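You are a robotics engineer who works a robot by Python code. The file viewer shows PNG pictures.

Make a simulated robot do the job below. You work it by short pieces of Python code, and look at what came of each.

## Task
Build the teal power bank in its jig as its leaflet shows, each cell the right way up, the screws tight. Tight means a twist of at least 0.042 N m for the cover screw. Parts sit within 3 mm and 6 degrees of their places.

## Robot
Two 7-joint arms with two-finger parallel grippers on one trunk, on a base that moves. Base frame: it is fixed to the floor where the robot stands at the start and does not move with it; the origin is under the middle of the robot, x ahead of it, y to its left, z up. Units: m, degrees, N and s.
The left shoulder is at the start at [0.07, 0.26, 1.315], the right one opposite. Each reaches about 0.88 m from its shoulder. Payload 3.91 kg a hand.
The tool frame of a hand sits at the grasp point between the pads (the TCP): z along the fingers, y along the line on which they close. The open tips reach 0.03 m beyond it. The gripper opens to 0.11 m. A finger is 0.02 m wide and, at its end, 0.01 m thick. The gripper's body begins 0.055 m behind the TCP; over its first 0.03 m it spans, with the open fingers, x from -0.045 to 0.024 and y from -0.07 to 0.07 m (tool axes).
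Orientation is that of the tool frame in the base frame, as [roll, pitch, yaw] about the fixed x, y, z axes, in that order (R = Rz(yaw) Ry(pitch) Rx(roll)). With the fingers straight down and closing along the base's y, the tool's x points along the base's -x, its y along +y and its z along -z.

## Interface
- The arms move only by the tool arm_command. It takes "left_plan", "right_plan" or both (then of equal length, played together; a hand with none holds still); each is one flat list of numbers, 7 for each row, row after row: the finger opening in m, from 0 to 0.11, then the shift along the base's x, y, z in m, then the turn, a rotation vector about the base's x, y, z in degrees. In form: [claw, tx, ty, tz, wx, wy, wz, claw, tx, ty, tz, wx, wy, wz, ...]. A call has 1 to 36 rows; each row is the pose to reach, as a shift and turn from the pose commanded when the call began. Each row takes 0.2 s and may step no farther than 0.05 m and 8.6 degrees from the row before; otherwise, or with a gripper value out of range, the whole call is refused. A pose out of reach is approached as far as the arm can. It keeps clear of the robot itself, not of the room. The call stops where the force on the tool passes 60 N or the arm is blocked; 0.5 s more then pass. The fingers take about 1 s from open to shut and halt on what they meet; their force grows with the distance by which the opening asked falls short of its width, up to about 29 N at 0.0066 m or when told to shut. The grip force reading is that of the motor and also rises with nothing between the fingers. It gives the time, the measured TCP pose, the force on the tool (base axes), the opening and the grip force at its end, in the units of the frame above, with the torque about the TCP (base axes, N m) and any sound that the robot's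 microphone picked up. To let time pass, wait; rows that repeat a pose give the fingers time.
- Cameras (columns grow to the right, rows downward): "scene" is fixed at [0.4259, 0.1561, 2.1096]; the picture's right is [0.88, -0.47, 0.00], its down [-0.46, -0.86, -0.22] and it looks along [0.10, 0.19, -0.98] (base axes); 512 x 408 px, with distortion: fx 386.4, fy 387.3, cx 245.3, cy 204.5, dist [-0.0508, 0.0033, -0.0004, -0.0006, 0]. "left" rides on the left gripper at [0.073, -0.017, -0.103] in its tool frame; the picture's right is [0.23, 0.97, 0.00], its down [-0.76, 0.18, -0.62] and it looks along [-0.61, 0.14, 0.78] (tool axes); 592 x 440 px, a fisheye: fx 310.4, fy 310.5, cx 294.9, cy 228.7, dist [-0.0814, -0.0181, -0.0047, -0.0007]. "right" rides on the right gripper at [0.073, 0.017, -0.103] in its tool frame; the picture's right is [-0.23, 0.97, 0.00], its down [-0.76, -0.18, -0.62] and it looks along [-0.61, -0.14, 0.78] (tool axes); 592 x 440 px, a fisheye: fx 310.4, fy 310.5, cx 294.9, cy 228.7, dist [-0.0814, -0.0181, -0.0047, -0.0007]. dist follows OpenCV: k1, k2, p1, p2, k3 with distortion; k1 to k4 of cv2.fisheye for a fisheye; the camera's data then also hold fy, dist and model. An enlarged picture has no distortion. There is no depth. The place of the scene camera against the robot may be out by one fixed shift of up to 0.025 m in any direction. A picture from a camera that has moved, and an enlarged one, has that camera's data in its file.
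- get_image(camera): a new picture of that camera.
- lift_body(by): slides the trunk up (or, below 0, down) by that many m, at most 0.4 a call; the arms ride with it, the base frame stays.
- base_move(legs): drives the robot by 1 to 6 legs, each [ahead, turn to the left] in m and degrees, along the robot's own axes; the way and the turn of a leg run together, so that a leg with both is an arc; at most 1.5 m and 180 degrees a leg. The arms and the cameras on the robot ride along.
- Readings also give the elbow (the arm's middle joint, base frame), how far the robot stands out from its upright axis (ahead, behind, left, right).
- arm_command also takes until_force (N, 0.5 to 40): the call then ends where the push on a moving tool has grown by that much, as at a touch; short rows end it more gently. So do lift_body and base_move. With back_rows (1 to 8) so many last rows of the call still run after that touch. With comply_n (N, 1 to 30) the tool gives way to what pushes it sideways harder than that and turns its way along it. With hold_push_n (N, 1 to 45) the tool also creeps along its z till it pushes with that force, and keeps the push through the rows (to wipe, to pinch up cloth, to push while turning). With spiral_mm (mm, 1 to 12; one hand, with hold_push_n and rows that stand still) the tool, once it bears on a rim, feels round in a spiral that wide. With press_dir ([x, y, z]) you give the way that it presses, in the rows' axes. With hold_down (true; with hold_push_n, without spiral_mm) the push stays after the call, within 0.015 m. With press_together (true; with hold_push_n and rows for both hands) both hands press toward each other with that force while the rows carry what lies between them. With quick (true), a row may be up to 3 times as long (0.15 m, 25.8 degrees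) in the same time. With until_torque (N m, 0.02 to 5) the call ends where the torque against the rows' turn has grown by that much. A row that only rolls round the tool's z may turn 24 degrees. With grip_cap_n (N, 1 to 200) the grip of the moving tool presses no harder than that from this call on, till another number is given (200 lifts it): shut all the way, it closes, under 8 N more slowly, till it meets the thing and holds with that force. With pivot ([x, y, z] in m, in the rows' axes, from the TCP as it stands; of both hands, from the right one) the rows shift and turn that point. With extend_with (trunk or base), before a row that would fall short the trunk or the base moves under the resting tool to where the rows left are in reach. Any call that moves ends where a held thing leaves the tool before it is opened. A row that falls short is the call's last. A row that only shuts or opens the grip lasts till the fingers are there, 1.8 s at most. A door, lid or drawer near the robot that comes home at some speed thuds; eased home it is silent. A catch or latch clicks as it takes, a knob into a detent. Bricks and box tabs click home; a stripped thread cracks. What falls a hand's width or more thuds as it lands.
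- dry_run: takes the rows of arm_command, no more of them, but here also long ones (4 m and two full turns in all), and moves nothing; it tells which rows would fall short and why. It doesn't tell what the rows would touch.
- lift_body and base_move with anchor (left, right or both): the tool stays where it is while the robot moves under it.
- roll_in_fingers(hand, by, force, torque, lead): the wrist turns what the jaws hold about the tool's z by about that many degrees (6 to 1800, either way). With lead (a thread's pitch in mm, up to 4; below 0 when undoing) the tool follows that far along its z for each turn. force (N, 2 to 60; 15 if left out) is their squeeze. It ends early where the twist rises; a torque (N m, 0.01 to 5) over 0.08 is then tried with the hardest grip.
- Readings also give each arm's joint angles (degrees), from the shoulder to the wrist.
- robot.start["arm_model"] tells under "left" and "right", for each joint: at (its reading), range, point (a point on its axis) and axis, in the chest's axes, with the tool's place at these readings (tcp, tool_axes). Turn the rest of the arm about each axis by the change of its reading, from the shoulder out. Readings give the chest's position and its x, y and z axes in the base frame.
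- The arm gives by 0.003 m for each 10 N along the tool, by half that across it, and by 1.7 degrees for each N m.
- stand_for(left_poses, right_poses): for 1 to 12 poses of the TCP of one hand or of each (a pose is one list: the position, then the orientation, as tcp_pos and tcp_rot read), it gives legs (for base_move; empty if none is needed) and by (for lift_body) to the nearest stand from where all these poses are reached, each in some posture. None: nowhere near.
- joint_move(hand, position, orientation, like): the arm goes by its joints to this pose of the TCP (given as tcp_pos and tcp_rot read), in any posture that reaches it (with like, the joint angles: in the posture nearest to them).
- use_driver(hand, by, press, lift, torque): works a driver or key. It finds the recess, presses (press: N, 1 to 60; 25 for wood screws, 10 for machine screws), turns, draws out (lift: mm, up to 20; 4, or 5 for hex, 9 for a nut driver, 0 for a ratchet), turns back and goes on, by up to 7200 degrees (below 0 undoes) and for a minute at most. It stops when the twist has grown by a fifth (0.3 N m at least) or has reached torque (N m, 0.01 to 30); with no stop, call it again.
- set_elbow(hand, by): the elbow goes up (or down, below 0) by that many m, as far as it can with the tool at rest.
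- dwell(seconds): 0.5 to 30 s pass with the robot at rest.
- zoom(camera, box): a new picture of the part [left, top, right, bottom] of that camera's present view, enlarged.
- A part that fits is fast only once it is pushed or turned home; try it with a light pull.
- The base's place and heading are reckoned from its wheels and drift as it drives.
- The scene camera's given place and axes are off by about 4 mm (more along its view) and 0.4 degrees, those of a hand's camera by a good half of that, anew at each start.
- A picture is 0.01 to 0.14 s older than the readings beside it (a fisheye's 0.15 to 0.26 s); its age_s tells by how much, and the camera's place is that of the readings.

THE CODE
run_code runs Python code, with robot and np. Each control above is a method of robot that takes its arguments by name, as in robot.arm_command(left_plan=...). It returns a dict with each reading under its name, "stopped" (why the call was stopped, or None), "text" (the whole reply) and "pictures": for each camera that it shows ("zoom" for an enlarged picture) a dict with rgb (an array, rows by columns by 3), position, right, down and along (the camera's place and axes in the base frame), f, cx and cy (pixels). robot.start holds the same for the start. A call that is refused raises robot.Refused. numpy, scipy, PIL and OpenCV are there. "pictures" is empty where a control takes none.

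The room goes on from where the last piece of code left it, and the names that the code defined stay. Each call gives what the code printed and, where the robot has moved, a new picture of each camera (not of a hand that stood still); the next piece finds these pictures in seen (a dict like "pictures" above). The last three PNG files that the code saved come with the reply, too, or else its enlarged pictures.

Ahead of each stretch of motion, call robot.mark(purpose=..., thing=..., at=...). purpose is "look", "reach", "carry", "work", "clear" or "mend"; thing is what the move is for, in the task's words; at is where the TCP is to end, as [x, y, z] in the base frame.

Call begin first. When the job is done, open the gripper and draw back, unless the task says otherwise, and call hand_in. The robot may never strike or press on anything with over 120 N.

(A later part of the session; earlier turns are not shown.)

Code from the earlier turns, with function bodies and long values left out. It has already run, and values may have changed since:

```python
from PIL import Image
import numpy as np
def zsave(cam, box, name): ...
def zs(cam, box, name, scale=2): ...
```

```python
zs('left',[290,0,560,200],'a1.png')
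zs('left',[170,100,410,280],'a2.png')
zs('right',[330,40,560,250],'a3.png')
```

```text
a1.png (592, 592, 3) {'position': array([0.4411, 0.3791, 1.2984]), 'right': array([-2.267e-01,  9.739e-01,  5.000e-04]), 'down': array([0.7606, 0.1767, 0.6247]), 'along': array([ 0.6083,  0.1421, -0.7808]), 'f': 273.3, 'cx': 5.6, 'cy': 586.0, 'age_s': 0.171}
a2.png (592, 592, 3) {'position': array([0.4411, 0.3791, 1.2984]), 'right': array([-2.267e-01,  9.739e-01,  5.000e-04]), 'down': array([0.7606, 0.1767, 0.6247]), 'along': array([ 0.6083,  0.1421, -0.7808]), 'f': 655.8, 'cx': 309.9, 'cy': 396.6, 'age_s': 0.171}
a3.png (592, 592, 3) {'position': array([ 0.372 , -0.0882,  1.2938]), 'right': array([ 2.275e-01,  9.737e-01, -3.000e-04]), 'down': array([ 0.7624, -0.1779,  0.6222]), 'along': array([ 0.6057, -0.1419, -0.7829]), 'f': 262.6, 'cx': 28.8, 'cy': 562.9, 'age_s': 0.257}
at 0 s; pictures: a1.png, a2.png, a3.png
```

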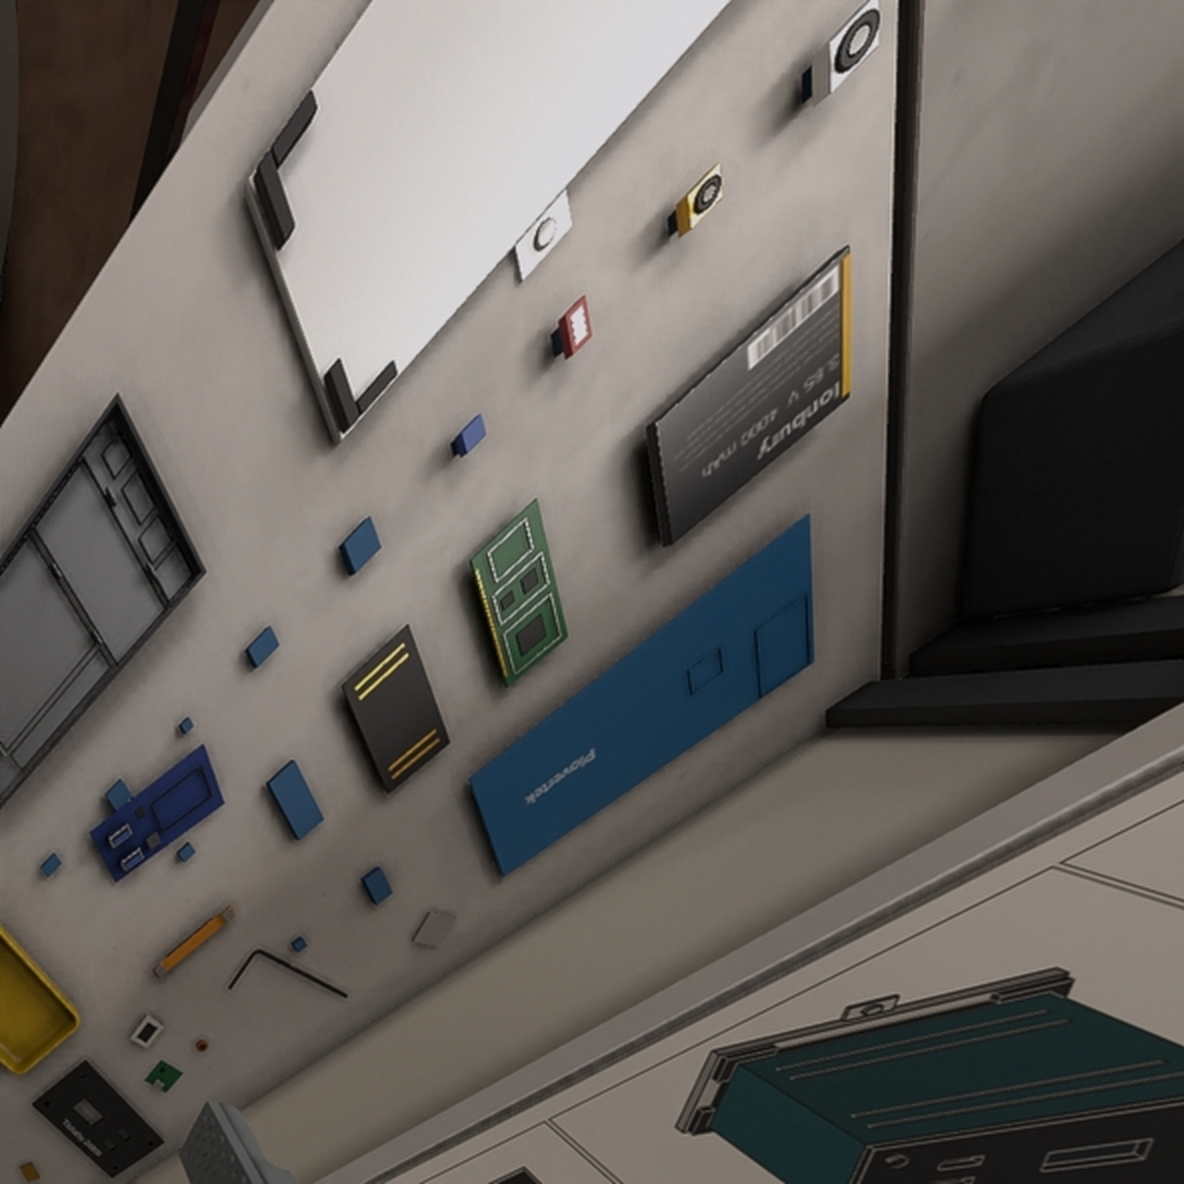

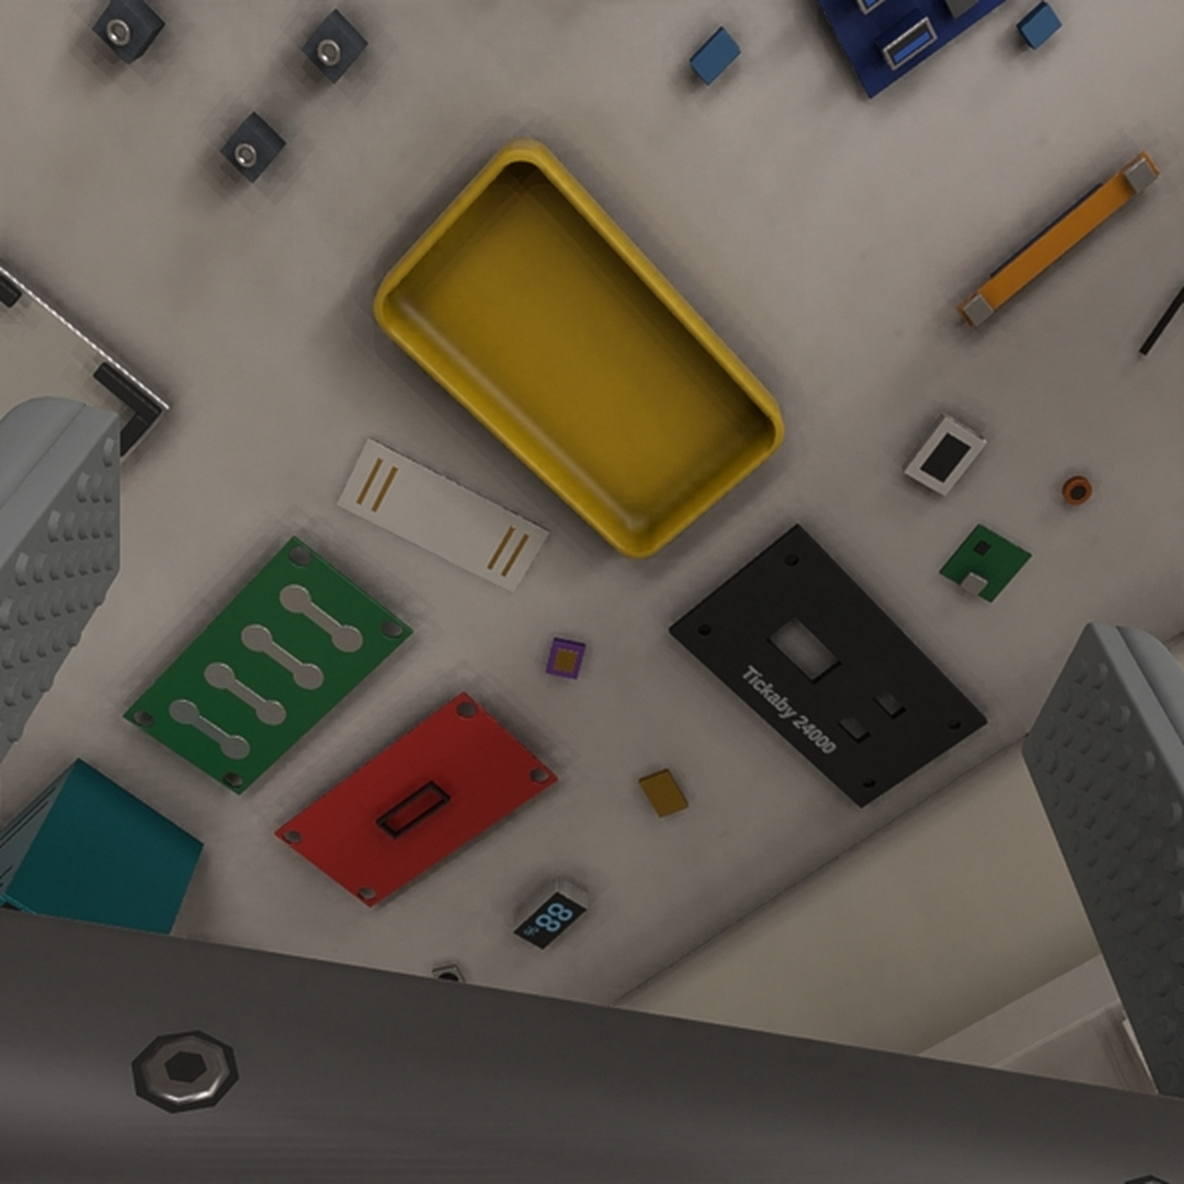

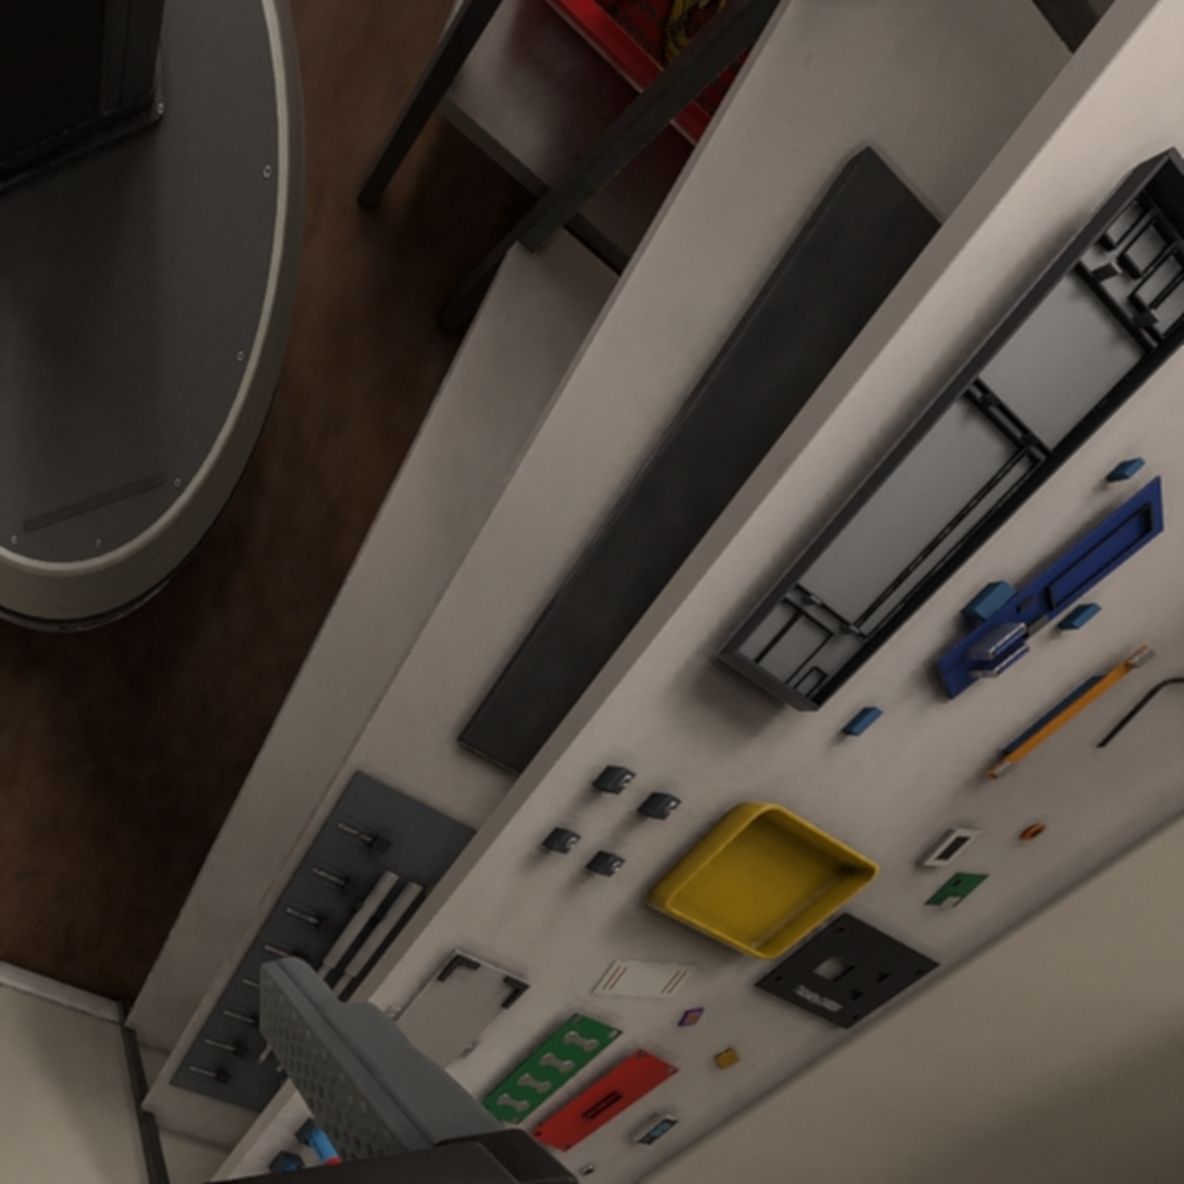

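```python
import cv2
from scipy.spatial.transform import Rotation as Rot
for k,v in robot.start['pictures'].items():
    print(k,{a:b for a,b in v.items() if a!='rgb'})
def cam_R(p):
    R=np.array([p['right'],p['down'],p['along']],float).T
    u,s,vt=np.linalg.svd(R); return u@vt
def ray(p,uv):
    uv=np.array(uv,float).reshape(-1,2)
    f=p['f']; fy=p.get('fy',f)
    K=np.array([[f,0,p['cx']],[0,fy,p['cy']],[0,0,1.]])
    if 'dist' in p and p['dist'] is not None:
        D=np.array(p['dist'],float)
        if 'fish' in str(p.get('model','')):
            n=cv2.fisheye.undistortPoints(uv.reshape(-1,1,2),K,D).reshape(-1,2)
        else:
            n=cv2.undistortPoints(uv.reshape(-1,1,2),K,D).reshape(-1,2)
    else:
        n=(uv-[p['cx'],p['cy']])/[f,fy]
    d=np.c_[n,np.ones(len(n))]@cam_R(p).T
    return d/np.linalg.norm(d,axis=1,keepdims=True)
def proj(p,X):
    X=np.array(X,float).reshape(-1,3)
    c=(X-np.array(p['position']))@cam_R(p)
    f=p['f']; fy=p.get('fy',f)
    if 'dist' in p and p['dist'] is not None:
        D=np.array(p['dist'],float)
        if 'fish' in str(p.get('model','')):
            r=np.hypot(c[:,0],c[:,1]); th=np.arctan2(r,c[:,2])
            td=th*(1+D[0]*th**2+D[1]*th**4+D[2]*th**6+D[3]*th**8)
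            n=c[:,:2]*(td/np.maximum(r,1e-12))[:,None]
        else:
            x=c[:,0]/c[:,2]; y=c[:,1]/c[:,2]; r2=x*x+y*y
            k=1+D[0]*r2+D[1]*r2**2+D[4]*r2**3
            n=np.c_[x*k+2*D[2]*x*y+D[3]*(r2+2*x*x), y*k+D[2]*(r2+2*y*y)+2*D[3]*x*y]
    else:
        n=c[:,:2]/c[:,2:3]
    return n*[f,fy]+[p['cx'],p['cy']]
def onz(p,uv,z):
    d=ray(p,uv); o=np.array(p['position'],float)
    t=(z-o[2])/d[:,2]
    return o+d*t[:,None]
def tri(obs):
    A=np.zeros((3,3)); b=np.zeros(3); L=[]
    for p,uv in obs:
        d=ray(p,uv)[0]; o=np.array(p['position'],float)
        M=np.eye(3)-np.outer(d,d); A+=M; b+=M@o; L.append((M,o))
    X=np.linalg.solve(A,b)
    return X,[float(np.linalg.norm(M@(X-o))) for M,o in L]
def Z(cam,box):
    return robot.zoom(camera=cam,box=box)['pictures']['zoom']
def h(uv): return (np.array(uv,float)+0.5)/2-0.5
sA=Z('scene',[265,135,350,203]); sB=Z('scene',[200,135,285,203]); sC=Z('scene',[190,190,275,258]); sD=Z('scene',[265,195,350,263])
lA=Z('left',[170,100,410,280]); rA=Z('right',[330,40,560,250])
np.set_printoptions(precision=4,suppress=True,linewidth=160)
for nm,o in [('red h',[(sA,h([351,390])),(lA,h([540,775]))]),('red h',[(sA,h([329,538])),(lA,h([466,709]))]),('red h',[(sA,h([722,447])),(lA,h([366,893]))]),
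 ('cover h',[(sB,h([633,360])),(lA,h([791,560]))]),('cover h',[(sB,h([789,373])),(lA,h([704,630]))]),
 ('screw',[(sC,h([642,483])),(lA,h([328,52]))]),('screw',[(sC,h([789,497])),(lA,h([245,154]))]),('screw',[(sC,h([774,664])),(lA,h([118,32]))]),
 ('purple',[(sA,h([178,484])),(lA,h([566,659])),(rA,h([691,1016]))]),('purple',[(lA,h([566,659])),(rA,h([691,1016]))])]:
    print(nm,tri(o))
```

```text
scene {'position': array([0.4259, 0.1561, 2.1096]), 'right': array([ 0.8845, -0.4666,  0.    ]), 'down': array([-0.4551, -0.8628, -0.2202]), 'along': array([ 0.1027,  0.1947, -0.9755]), 'f': 386.4, 'cx': 245.3, 'cy': 204.5, 'fy': 387.3, 'dist': array([-0.0508,  0.0033, -0.0004, -0.0006,  0.    ]), 'model': 'radial', 'age_s': 0.068}
right {'position': array([ 0.372 , -0.0882,  1.2938]), 'right': array([ 2.275e-01,  9.737e-01, -3.000e-04]), 'down': array([ 0.7624, -0.1779,  0.6222]), 'along': array([ 0.6057, -0.1419, -0.7829]), 'f': 310.4, 'cx': 294.9, 'cy': 228.7, 'fy': 310.5, 'dist': array([-0.0814, -0.0181, -0.0047, -0.0007]), 'model': 'fisheye', 'age_s': 0.257}
left {'position': array([0.4411, 0.3791, 1.2984]), 'right': array([-2.267e-01,  9.739e-01,  5.000e-04]), 'down': array([0.7606, 0.1767, 0.6247]), 'along': array([ 0.6083,  0.1421, -0.7808]), 'f': 310.4, 'cx': 294.9, 'cy': 228.7, 'fy': 310.5, 'dist': array([-0.0814, -0.0181, -0.0047, -0.0007]), 'model': 'fisheye', 'age_s': 0.171}
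red h (array([0.7514, 0.426 , 0.9017]), [0.007049784161482058, 0.0070497841614821566])
red h (array([0.7237, 0.3922, 0.9068]), [0.006077109829510815, 0.00607710982951069])
red h (array([0.8346, 0.3665, 0.8956]), [0.006404274935100939, 0.006404274935100912])
cover h (array([0.6325, 0.4901, 0.917 ]), [0.009236770945034042, 0.009236770945034091])
cover h (array([0.6684, 0.4697, 0.9116]), [0.008443749064092116, 0.008443749064092046])
screw (array([0.5095, 0.3228, 0.9424]), [0.0036980210281451703, 0.0036980210281454])
screw (array([0.5405, 0.303 , 0.9333]), [0.0025233091984918654, 0.0025233091984920727])
screw (array([0.5197, 0.2684, 0.9238]), [0.004580026952948758, 0.004580026952948872])
purple (array([0.7154, 0.4296, 0.8585]), [0.013775216894410304, 0.009105566619474089, 0.006129826920418894])
purple (array([0.7188, 0.4228, 0.8581]), [0.0029197850001284084, 0.002919785000128175])
at 0 s; pictures: 023_zoom.png, 024_zoom.png, 025_zoom.png
```

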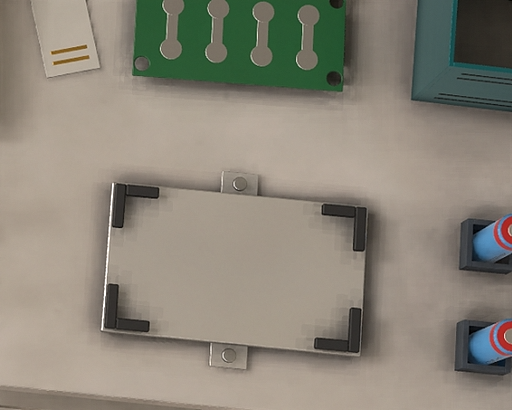

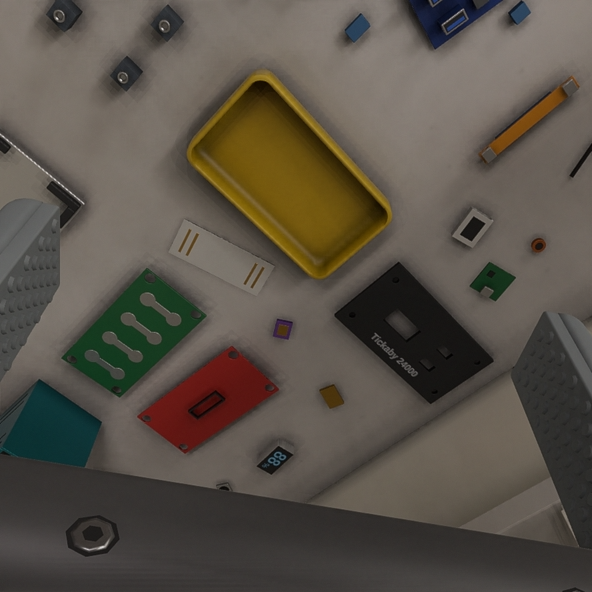

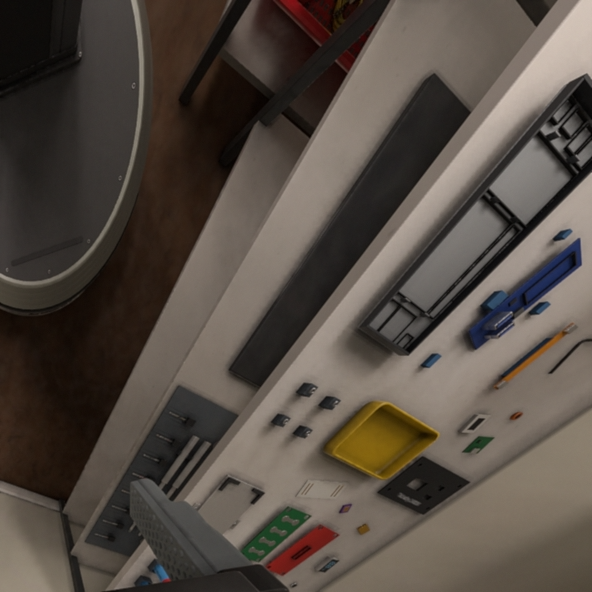

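```python
from scipy.optimize import least_squares
pts=[
 dict(s=(sA,[351,390]),l=[540,775],r=[669,1069]),
 dict(s=(sA,[329,538]),l=[466,709],r=[641,1055]),
 dict(s=(sA,[722,447]),l=[366,893]),
 dict(s=(sA,[705,597]),l=[292,836]),
 dict(s=(sB,[633,360]),l=[791,560],r=[843,928]),
 dict(s=(sB,[789,373]),l=[704,630],r=[778,984]),
 dict(s=(sC,[642,483]),l=[328,52],r=[672,803]),
 dict(s=(sC,[789,497]),l=[245,154],r=[616,865]),
 dict(s=(sC,[774,664]),l=[118,32],r=[572,841]),
 dict(s=(sA,[178,484]),l=[566,659],r=[691,1016]),
 dict(s=(sA,[262,230]),l=[663,792],r=[726,1058]),
]
def res(x):
    out=[]
    for q in pts:
        sp=dict(q['s'][0]); sp['position']=np.array(sp['position'])+x[:3]
        obs=[(sp,h(q['s'][1])),(lA,h(q['l']))]
        if 'r' in q: obs.append((rA,h(q['r'])))
        X,e=tri(obs); q['X']=X; out+=e
    return np.r_[out,x*0.03]
sol=least_squares(res,np.zeros(3)+1e-3); print(sol.x,res(sol.x))
for q in pts: print(q['X'])
SH=sol.x.copy()
S0=dict(robot.start['pictures']['scene']); S0['position']=S0['position']+SH
print(onz(S0,[[85,240],[432,274],[432,155],[100,135]],0.86))
```

```text
[ 0.0137 -0.0157 -0.0135] [ 0.0004  0.0029  0.0032  0.0001  0.0022  0.0021  0.0003  0.0003  0.0005  0.0005  0.0006  0.003   0.0035  0.0013  0.0008  0.0007  0.0006  0.0043  0.0048
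  0.0002  0.0034  0.0032  0.0001  0.0037  0.0036  0.0002  0.0028  0.003   0.0003  0.0022  0.0024  0.0004 -0.0005 -0.0004]
[0.7734 0.4231 0.8643]
[0.7469 0.3878 0.866 ]
[0.855  0.3593 0.8705]
[0.8293 0.3246 0.8697]
[0.6535 0.4951 0.8644]
[0.6916 0.4709 0.8657]
[0.5232 0.3139 0.87  ]
[0.5567 0.292  0.8708]
[0.5322 0.2549 0.8702]
[0.719  0.4229 0.858 ]
[0.7761 0.477  0.8585]
[[ 0.0554  0.5254  0.86  ]
 [ 0.9916 -0.0924  0.86  ]
 [ 1.2161  0.2421  0.86  ]
 [ 0.2411  0.8375  0.86  ]]
at 0 s; pictures: none, as the robot has not moved
```

```python
e=onz(S0,[[140,246.5],[432,274]],0.858); print(e, np.degrees(np.arctan2(*(e[0]-e[1])[[1,0]])))
def shifted(p):
    q=dict(p); q['position']=np.array(p['position'])+SH; return q
jc=onz(shifted(sD),h([[225,365],[736,412],[722,712],[203,661]]),0.862); print(jc, jc.mean(0))
dv=(jc[1]-jc[0]+jc[2]-jc[3])/2; print(np.linalg.norm(dv), np.degrees(np.arctan2(dv[1],dv[0])), np.linalg.norm(jc[0]-jc[3]))
ang=np.arctan2(dv[1],dv[0])
U=np.array([np.cos(ang),np.sin(ang),0]); V=np.array([-np.sin(ang),np.cos(ang),0]); J0=jc.mean(0)
def plan(pics,z,u0,u1,v0,v1,res=0.001,org=None,U_=None,V_=None):
    org=J0 if org is None else org; U_=U if U_ is None else U_; V_=V if V_ is None else V_
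    us=np.arange(u0,u1,res); vs=np.arange(v1,v0,-res)
    uu,vv=np.meshgrid(us,vs)
    X=np.array([org[0],org[1],z])+uu[...,None]*U_+vv[...,None]*V_
    out=np.zeros(uu.shape+(3,),np.uint8)
    for p in pics:
        uv=proj(p,X.reshape(-1,3)).reshape(uu.shape+(2,)).astype(np.float32)
        H,W=p['rgb'].shape[:2]
        im=cv2.remap(p['rgb'],uv[...,0],uv[...,1],cv2.INTER_CUBIC)
        m=(uv[...,0]>1)&(uv[...,0]<W-2)&(uv[...,1]>1)&(uv[...,1]<H-2)&(((X-np.array(p['position']))@np.array(p['along']))>0)
        out[m]=im[m]
    return out
tiles=[shifted(Z('scene',[x,y,x+100,y+80])) for x in (80,170,260,345) for y in (125,200)]
im=plan(tiles,0.86,-0.75,0.45,-0.15,0.4,0.0008)
for u in np.arange(-0.7,0.45,0.1):
    c=int((u+0.75)/0.0008); cv2.line(im,(c,0),(c,12),(255,0,0),1); cv2.putText(im,'%.1f'%u,(c-12,26),0,0.45,(255,0,0),1)
for v in np.arange(-0.1,0.4,0.1):
    c=int((0.4-v)/0.0008); cv2.line(im,(0,c),(12,c),(255,0,0),1); cv2.putText(im,'%.1f'%v,(14,c+4),0,0.45,(255,0,0),1)
Image.fromarray(im).save('a1.png')
print('robot in bench axes',(-J0)@U,(-J0)@V)
```

```text
[[ 0.2056  0.4234  0.858 ]
 [ 0.9925 -0.0927  0.858 ]] 146.7400285261212
[[0.6474 0.2675 0.862 ]
 [0.7631 0.1919 0.862 ]
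 [0.7189 0.1241 0.862 ]
 [0.6033 0.2003 0.862 ]] [0.6832 0.196  0.862 ]
0.13830313298278082 -33.285906032077996 0.08029018327738191
robot in bench axes -0.4635351593172288 -0.5387334114108644
at 0 s; pictures: a1.png
```

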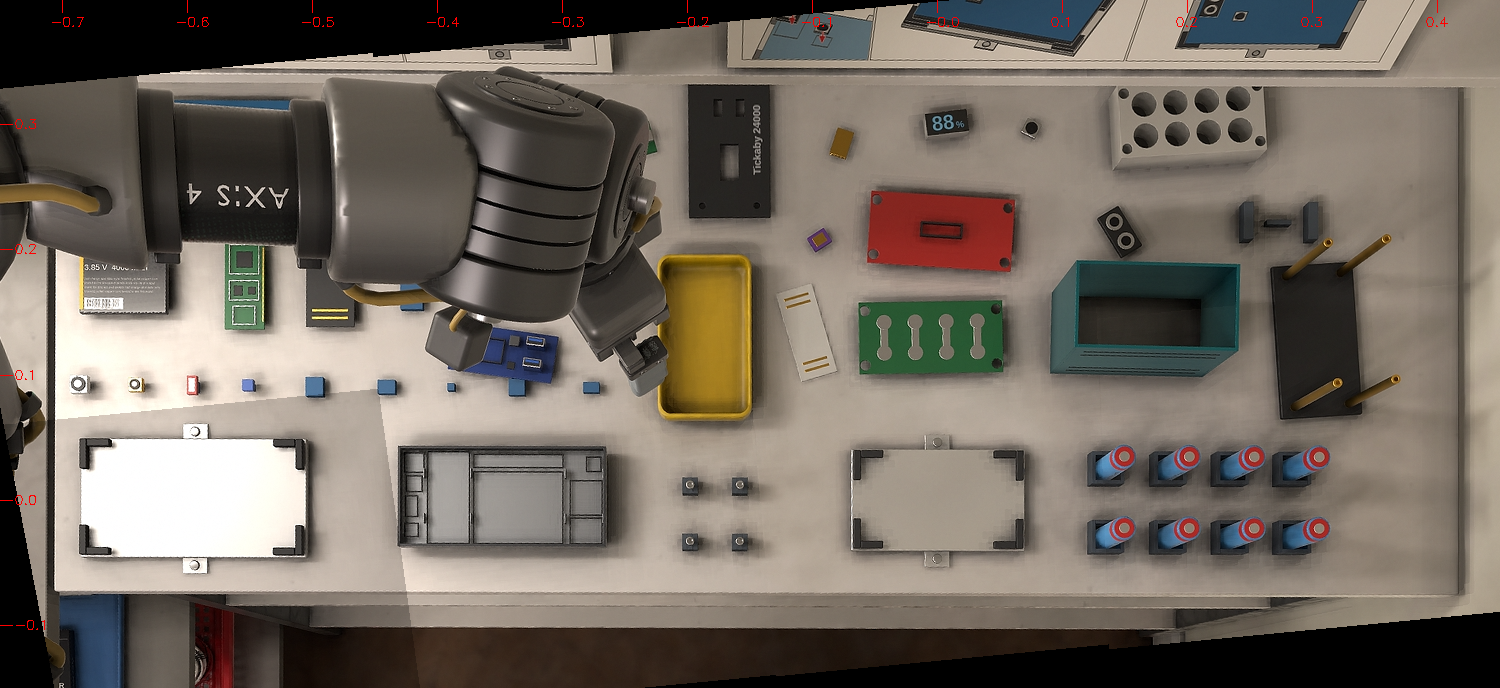

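```python
lB=zs('left',[380,80,592,340],'a1.png')
sE=zs('scene',[330,60,512,300],'a2.png')
sF=zs('scene',[0,40,180,220],'a3.png')
```

```text
a1.png (592, 592, 3) {'position': array([0.4411, 0.3791, 1.2984]), 'right': array([-0.2267,  0.9739,  0.0005]), 'down': array([0.7606, 0.1767, 0.6247]), 'along': array([ 0.6083,  0.1421, -0.7808]), 'f': 138.0, 'cx': 295.8, 'cy': 295.8, 'age_s': 0.171}
a2.png (410, 512, 3) {'position': array([0.4259, 0.1561, 2.1096]), 'right': array([ 0.8845, -0.4666,  0.    ]), 'down': array([-0.4551, -0.8628, -0.2202]), 'along': array([ 0.1027,  0.1947, -0.9755]), 'f': 640.3, 'cx': 47.3, 'cy': 246.7, 'age_s': 0.068}
a3.png (410, 512, 3) {'position': array([0.4259, 0.1561, 2.1096]), 'right': array([ 0.8845, -0.4666,  0.    ]), 'down': array([-0.4551, -0.8628, -0.2202]), 'along': array([ 0.1027,  0.1947, -0.9755]), 'f': 856.5, 'cx': 608.2, 'cy': 374.4, 'age_s': 0.068}
at 0 s; pictures: a1.png, a2.png, a3.png
```

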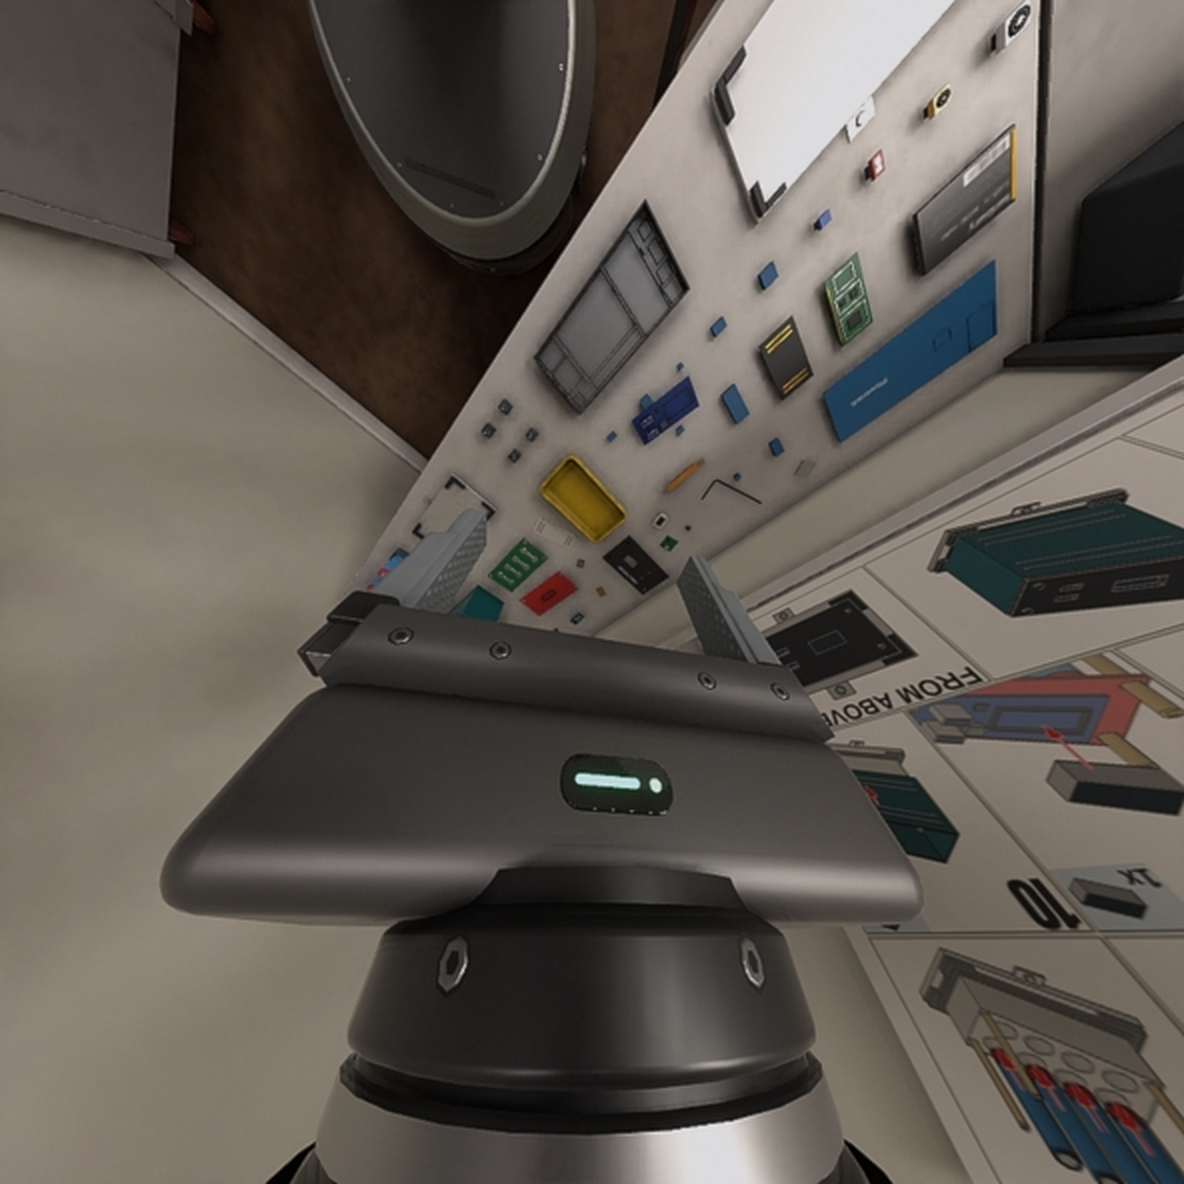

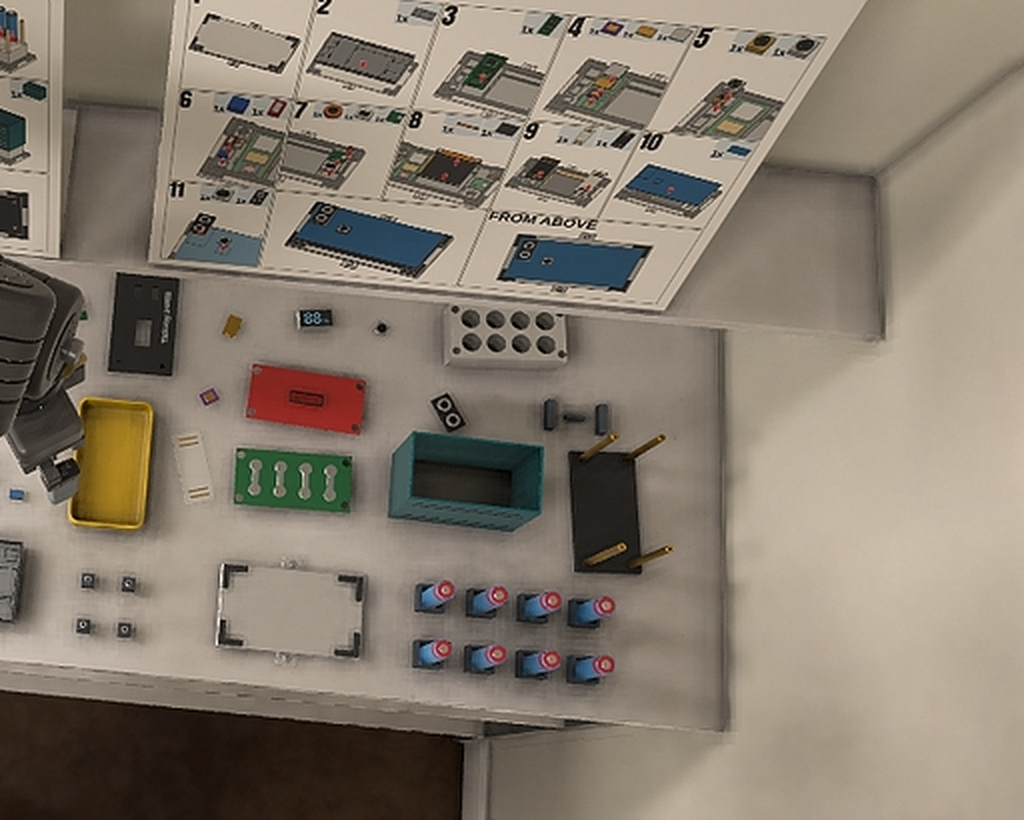

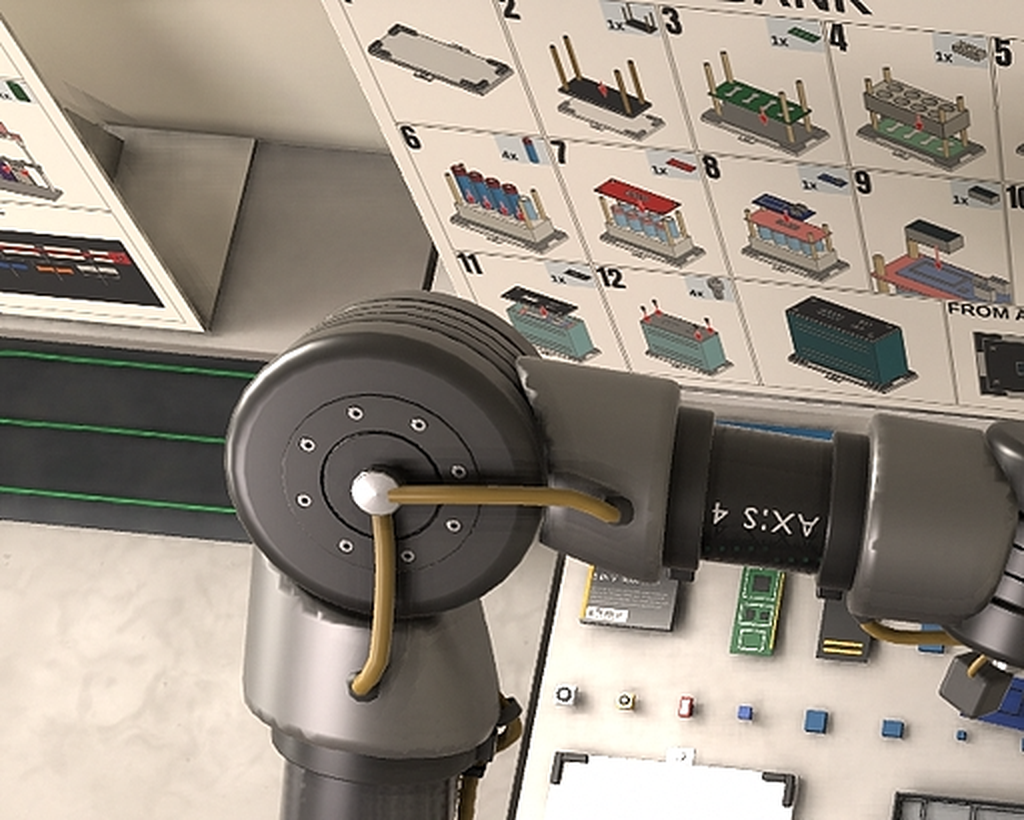

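```python
sG=shifted(Z('scene',[160,70,245,138]))
def B(X):
    X=np.array(X,float); d=X-J0
    return np.stack([d@U,d@V,X[...,2]],-1)
for a,b in [([578,496],[841,689]),([590,690],[783,616]),([331,686],[863,567]),([292,404],[912,712])]:
    X,e=tri([(sG,h(a)),(lB,h(b))]); print(B(X),e)
# shelf edge: planes
sEs=shifted(sE)
for z in (1.05,1.1,1.15,1.2):
    print(z,'scene edge',B(onz(sEs,h([[300,293],[720,328],[885,340],[878,177]]),z)).round(3).tolist())
    print('   left',B(onz(lB,h([[740,592],[950,486],[1180,355],[950,500]]),z)).round(3).tolist())
print('wall floor',B(onz(S0,[[353,290],[353,400],[362,400]],0.0)))
print('bench right edge',B(onz(sEs,h([[722,330],[728,728]]),0.858)))
print('bench rear',B(onz(lB,h([[700,577],[1000,372]]),0.858)))
R0=robot.start['pictures']['right']
print('right cam floor',B(onz(R0,[[135,105],[330,165],[160,5],[147,55]],0.0)))
print('base',B(onz(S0,[[237,360],[180,302],[215,318],[225,405]],0.2)))
print(robot.start['text'])
```

```text
[-0.3096  0.2547  1.1952] [0.0006704189868222382, 0.0006704189868223854]
[-0.3093  0.235   1.1394] [0.0013293939544584178, 0.0013293939544584998]
[-0.3689  0.2338  1.1326] [0.0008633871092458816, 0.0008633871092458875]
[-0.3487  0.256   1.2216] [0.01861705886477382, 0.01861705886477392]
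1.05 scene edge [[-0.036, 0.25, 1.05], [0.327, 0.252, 1.05], [0.468, 0.255, 1.05], [0.468, 0.408, 1.05]]
   left [[-0.289, 0.282, 1.05], [-0.477, 0.295, 1.05], [-0.6, 0.291, 1.05], [-0.476, 0.311, 1.05]]
1.1 scene edge [[-0.042, 0.229, 1.1], [0.303, 0.232, 1.1], [0.438, 0.234, 1.1], [0.437, 0.38, 1.1]]
   left [[-0.292, 0.229, 1.1], [-0.442, 0.24, 1.1], [-0.54, 0.237, 1.1], [-0.441, 0.253, 1.1]]
1.15 scene edge [[-0.049, 0.209, 1.15], [0.279, 0.211, 1.15], [0.407, 0.213, 1.15], [0.407, 0.352, 1.15]]
   left [[-0.295, 0.176, 1.15], [-0.407, 0.185, 1.15], [-0.48, 0.182, 1.15], [-0.406, 0.194, 1.15]]
1.2 scene edge [[-0.055, 0.188, 1.2], [0.255, 0.19, 1.2], [0.376, 0.193, 1.2], [0.376, 0.324, 1.2]]
   left [[-0.298, 0.124, 1.2], [-0.372, 0.129, 1.2], [-0.421, 0.128, 1.2], [-0.371, 0.136, 1.2]]
wall floor [[ 0.3981 -0.1187  0.    ]
 [ 0.4229 -0.6672  0.    ]
 [ 0.4688 -0.6634  0.    ]]
bench right edge [[ 0.4207  0.3298  0.858 ]
 [ 0.4217 -0.0719  0.858 ]]
bench rear [[-0.2391  0.3939  0.858 ]
 [-0.6712  0.3721  0.858 ]]
right cam floor [[ 0.419  -1.0251  0.    ]
 [ 0.4482 -0.0317  0.    ]
 [-0.1113 -1.0417  0.    ]
 [ 0.1564 -1.0193  0.    ]]
base [[-0.1817 -0.4939  0.2   ]
 [-0.4792 -0.2586  0.2   ]
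 [-0.3044 -0.3156  0.2   ]
 [-0.2166 -0.6944  0.2   ]]
time: 0.0
left_tcp_pos: [0.5142, 0.3985, 1.1952]
left_tcp_rot: [-180.0, 0.1, 180.0]
left_ft_force: [0.5, -0.4, -0.1]
left_moment: [0.0, 0.0, 0.01]
left_width: 0.1101
left_grip_force: 0.0
left_joint angles: [-41.7, 140.5, 34.9, 101.4, -63.6, 30.8, 141.5]
left_elbow: [0.289, 0.4884, 1.5251]
right_tcp_pos: [0.4446, -0.1036, 1.1897]
right_tcp_rot: [-180.0, 0.0, -179.9]
right_ft_force: [0.0, 0.2, 0.7]
right_moment: [0.0, 0.0, 0.02]
right_width: 0.1101
right_grip_force: 0.0
right_joint angles: [121.0, 16.3, -103.6, 115.3, -72.9, 24.9, -170.8]
right_elbow: [0.392, -0.3381, 1.4993]
trunk travel left (down, up): [-0.825, 0.115]
robot x, y, heading: [0.0027, 0.001, 0.0]
stands out: [0.567, 0.284, 0.571, 0.403]
chest position: [-0.0004, 0.0003, 1.3142]
chest axes: [[1.0, 0.0, -0.0002], [0.0, 1.0, -0.0001], [0.0002, 0.0001, 1.0]]
at 0 s; pictures: 037_zoom.png
```

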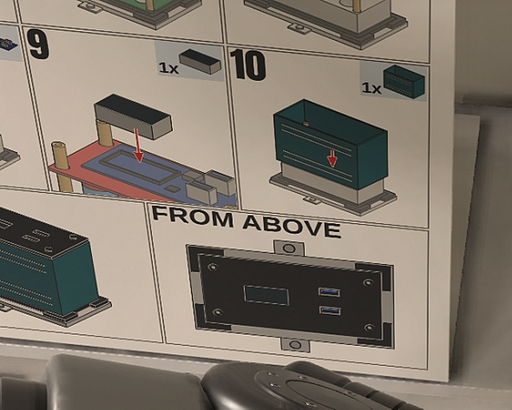

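```python
g1=zs('scene',[120,110,260,222],'a1.png')
g2=zs('scene',[255,340,340,408],'a2.png')
g3=zs('right',[0,0,592,440],'a3.png')
```

```text
a1.png (410, 512, 3) {'position': array([0.4259, 0.1561, 2.1096]), 'right': array([ 0.8845, -0.4666,  0.    ]), 'down': array([-0.4551, -0.8628, -0.2202]), 'along': array([ 0.1027,  0.1947, -0.9755]), 'f': 1403.4, 'cx': 458.5, 'cy': 345.3, 'age_s': 0.068}
a2.png (410, 512, 3) {'position': array([0.4259, 0.1561, 2.1096]), 'right': array([ 0.8845, -0.4666,  0.    ]), 'down': array([-0.4551, -0.8628, -0.2202]), 'along': array([ 0.1027,  0.1947, -0.9755]), 'f': 2238.4, 'cx': -52.2, 'cy': -788.3, 'age_s': 0.068}
a3.png (592, 592, 3) {'position': array([ 0.372 , -0.0882,  1.2938]), 'right': array([ 0.2275,  0.9737, -0.0003]), 'down': array([ 0.7624, -0.1779,  0.6222]), 'along': array([ 0.6057, -0.1419, -0.7829]), 'f': 138.0, 'cx': 295.8, 'cy': 295.8, 'age_s': 0.257}
at 0 s; pictures: a1.png, a2.png, a3.png
```

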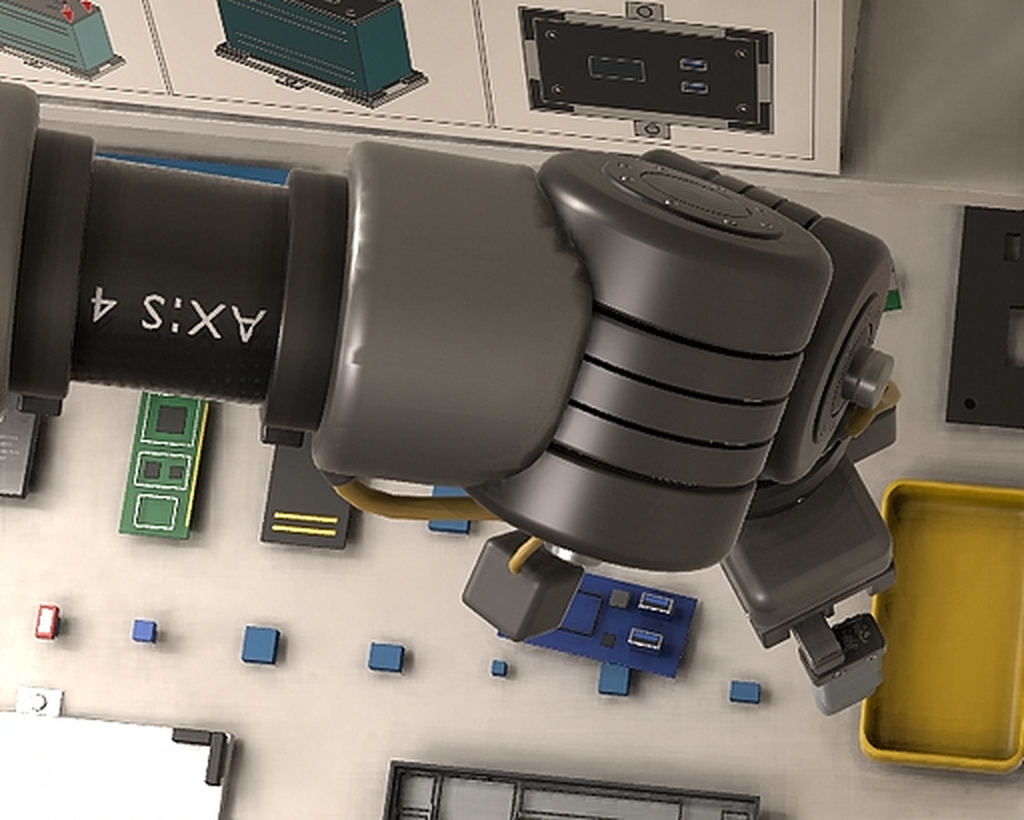

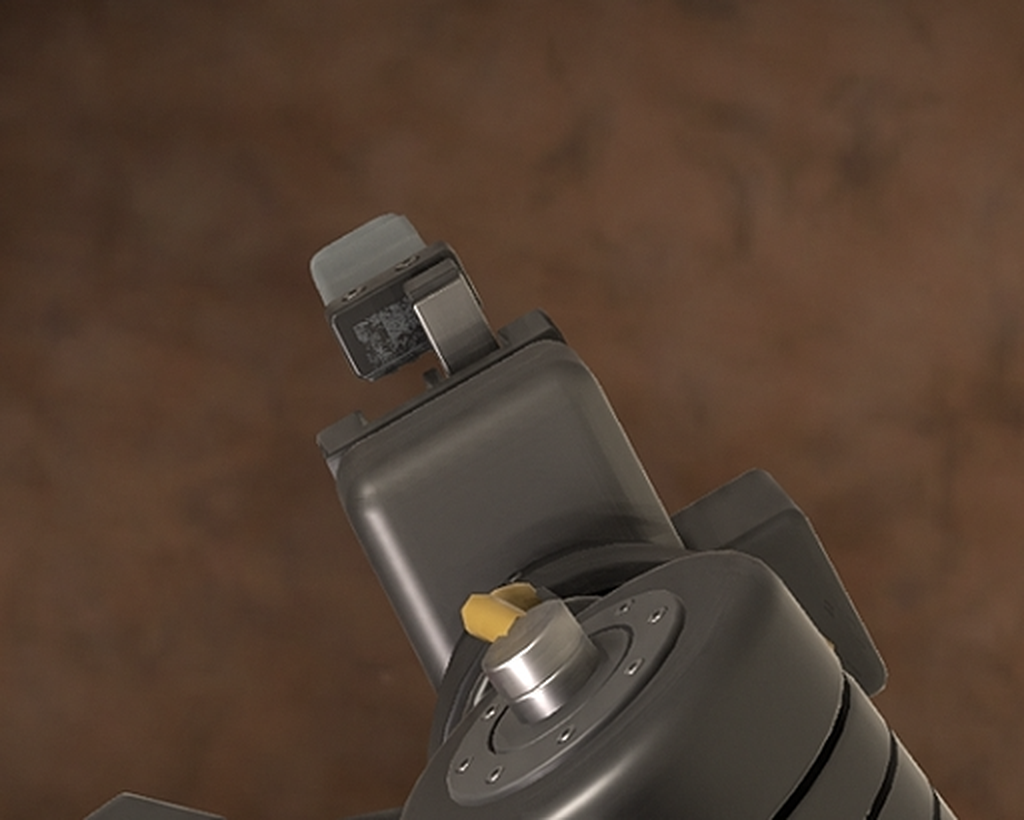

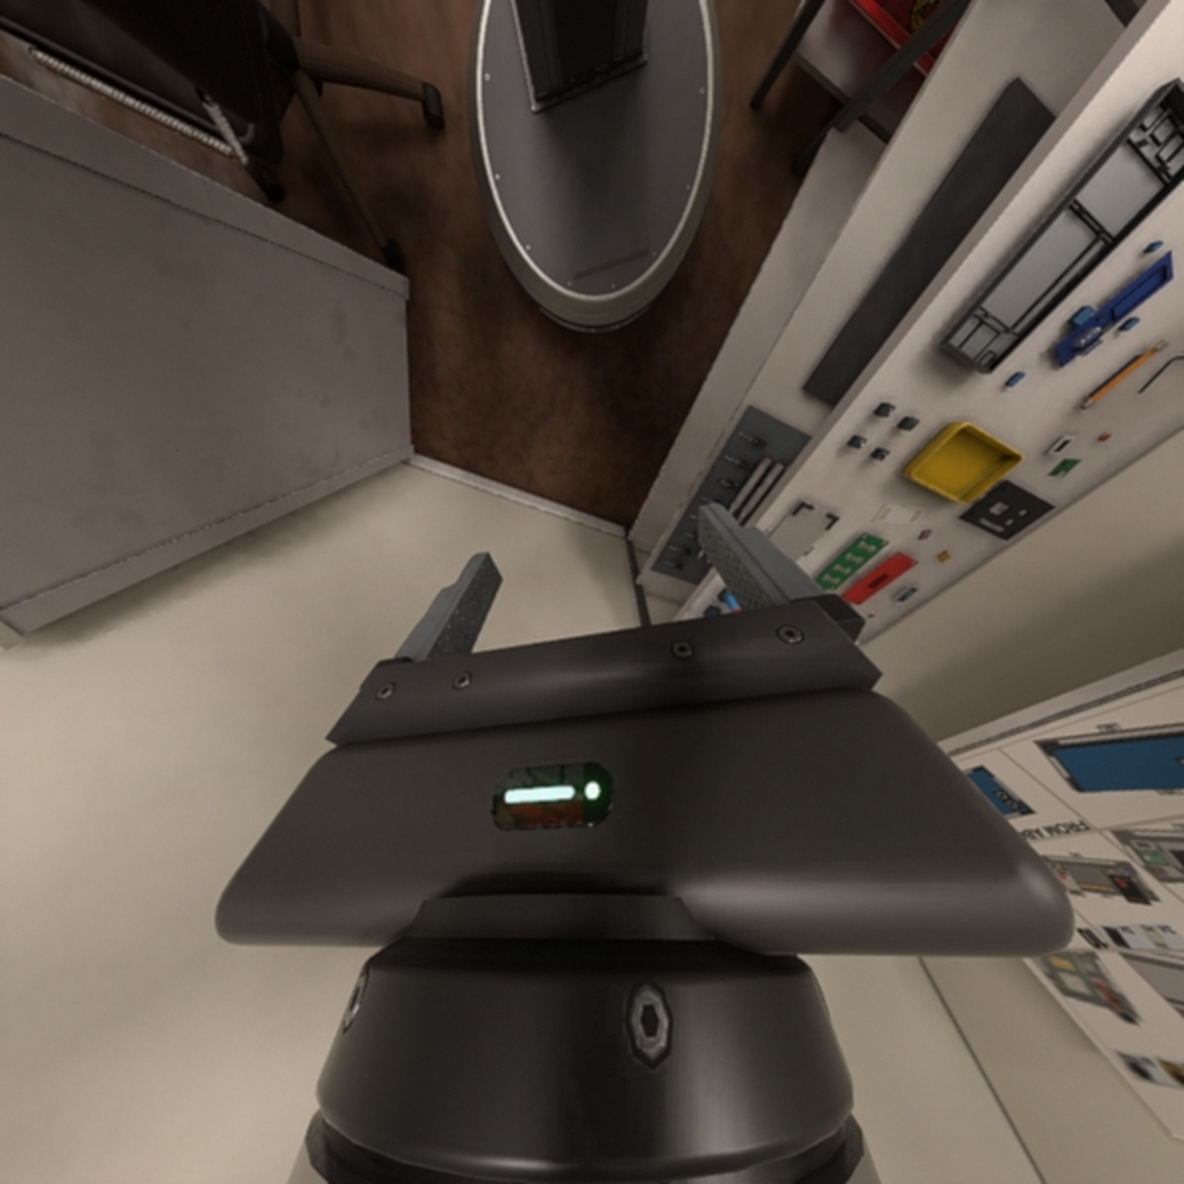

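```python
fr1=zs('right',[100,170,240,310],'a1.png')
fr2=zs('right',[385,120,535,270],'a2.png')
fl1=zs('left',[365,175,495,305],'a3.png')
```

```text
a1.png (592, 592, 3) {'position': array([ 0.372 , -0.0882,  1.2938]), 'right': array([ 0.2275,  0.9737, -0.0003]), 'down': array([ 0.7624, -0.1779,  0.6222]), 'along': array([ 0.6057, -0.1419, -0.7829]), 'f': 954.6, 'cx': 762.9, 'cy': 249.2, 'age_s': 0.257}
a2.png (592, 592, 3) {'position': array([ 0.372 , -0.0882,  1.2938]), 'right': array([ 0.2275,  0.9737, -0.0003]), 'down': array([ 0.7624, -0.1779,  0.6222]), 'along': array([ 0.6057, -0.1419, -0.7829]), 'f': 643.4, 'cx': -194.7, 'cy': 412.7, 'age_s': 0.257}
a3.png (592, 592, 3) {'position': array([0.4411, 0.3791, 1.2984]), 'right': array([-0.2267,  0.9739,  0.0005]), 'down': array([0.7606, 0.1767, 0.6247]), 'along': array([ 0.6083,  0.1421, -0.7808]), 'f': 991.7, 'cx': -229.1, 'cy': 247.4, 'age_s': 0.171}
at 0 s; pictures: a1.png, a2.png, a3.png
```

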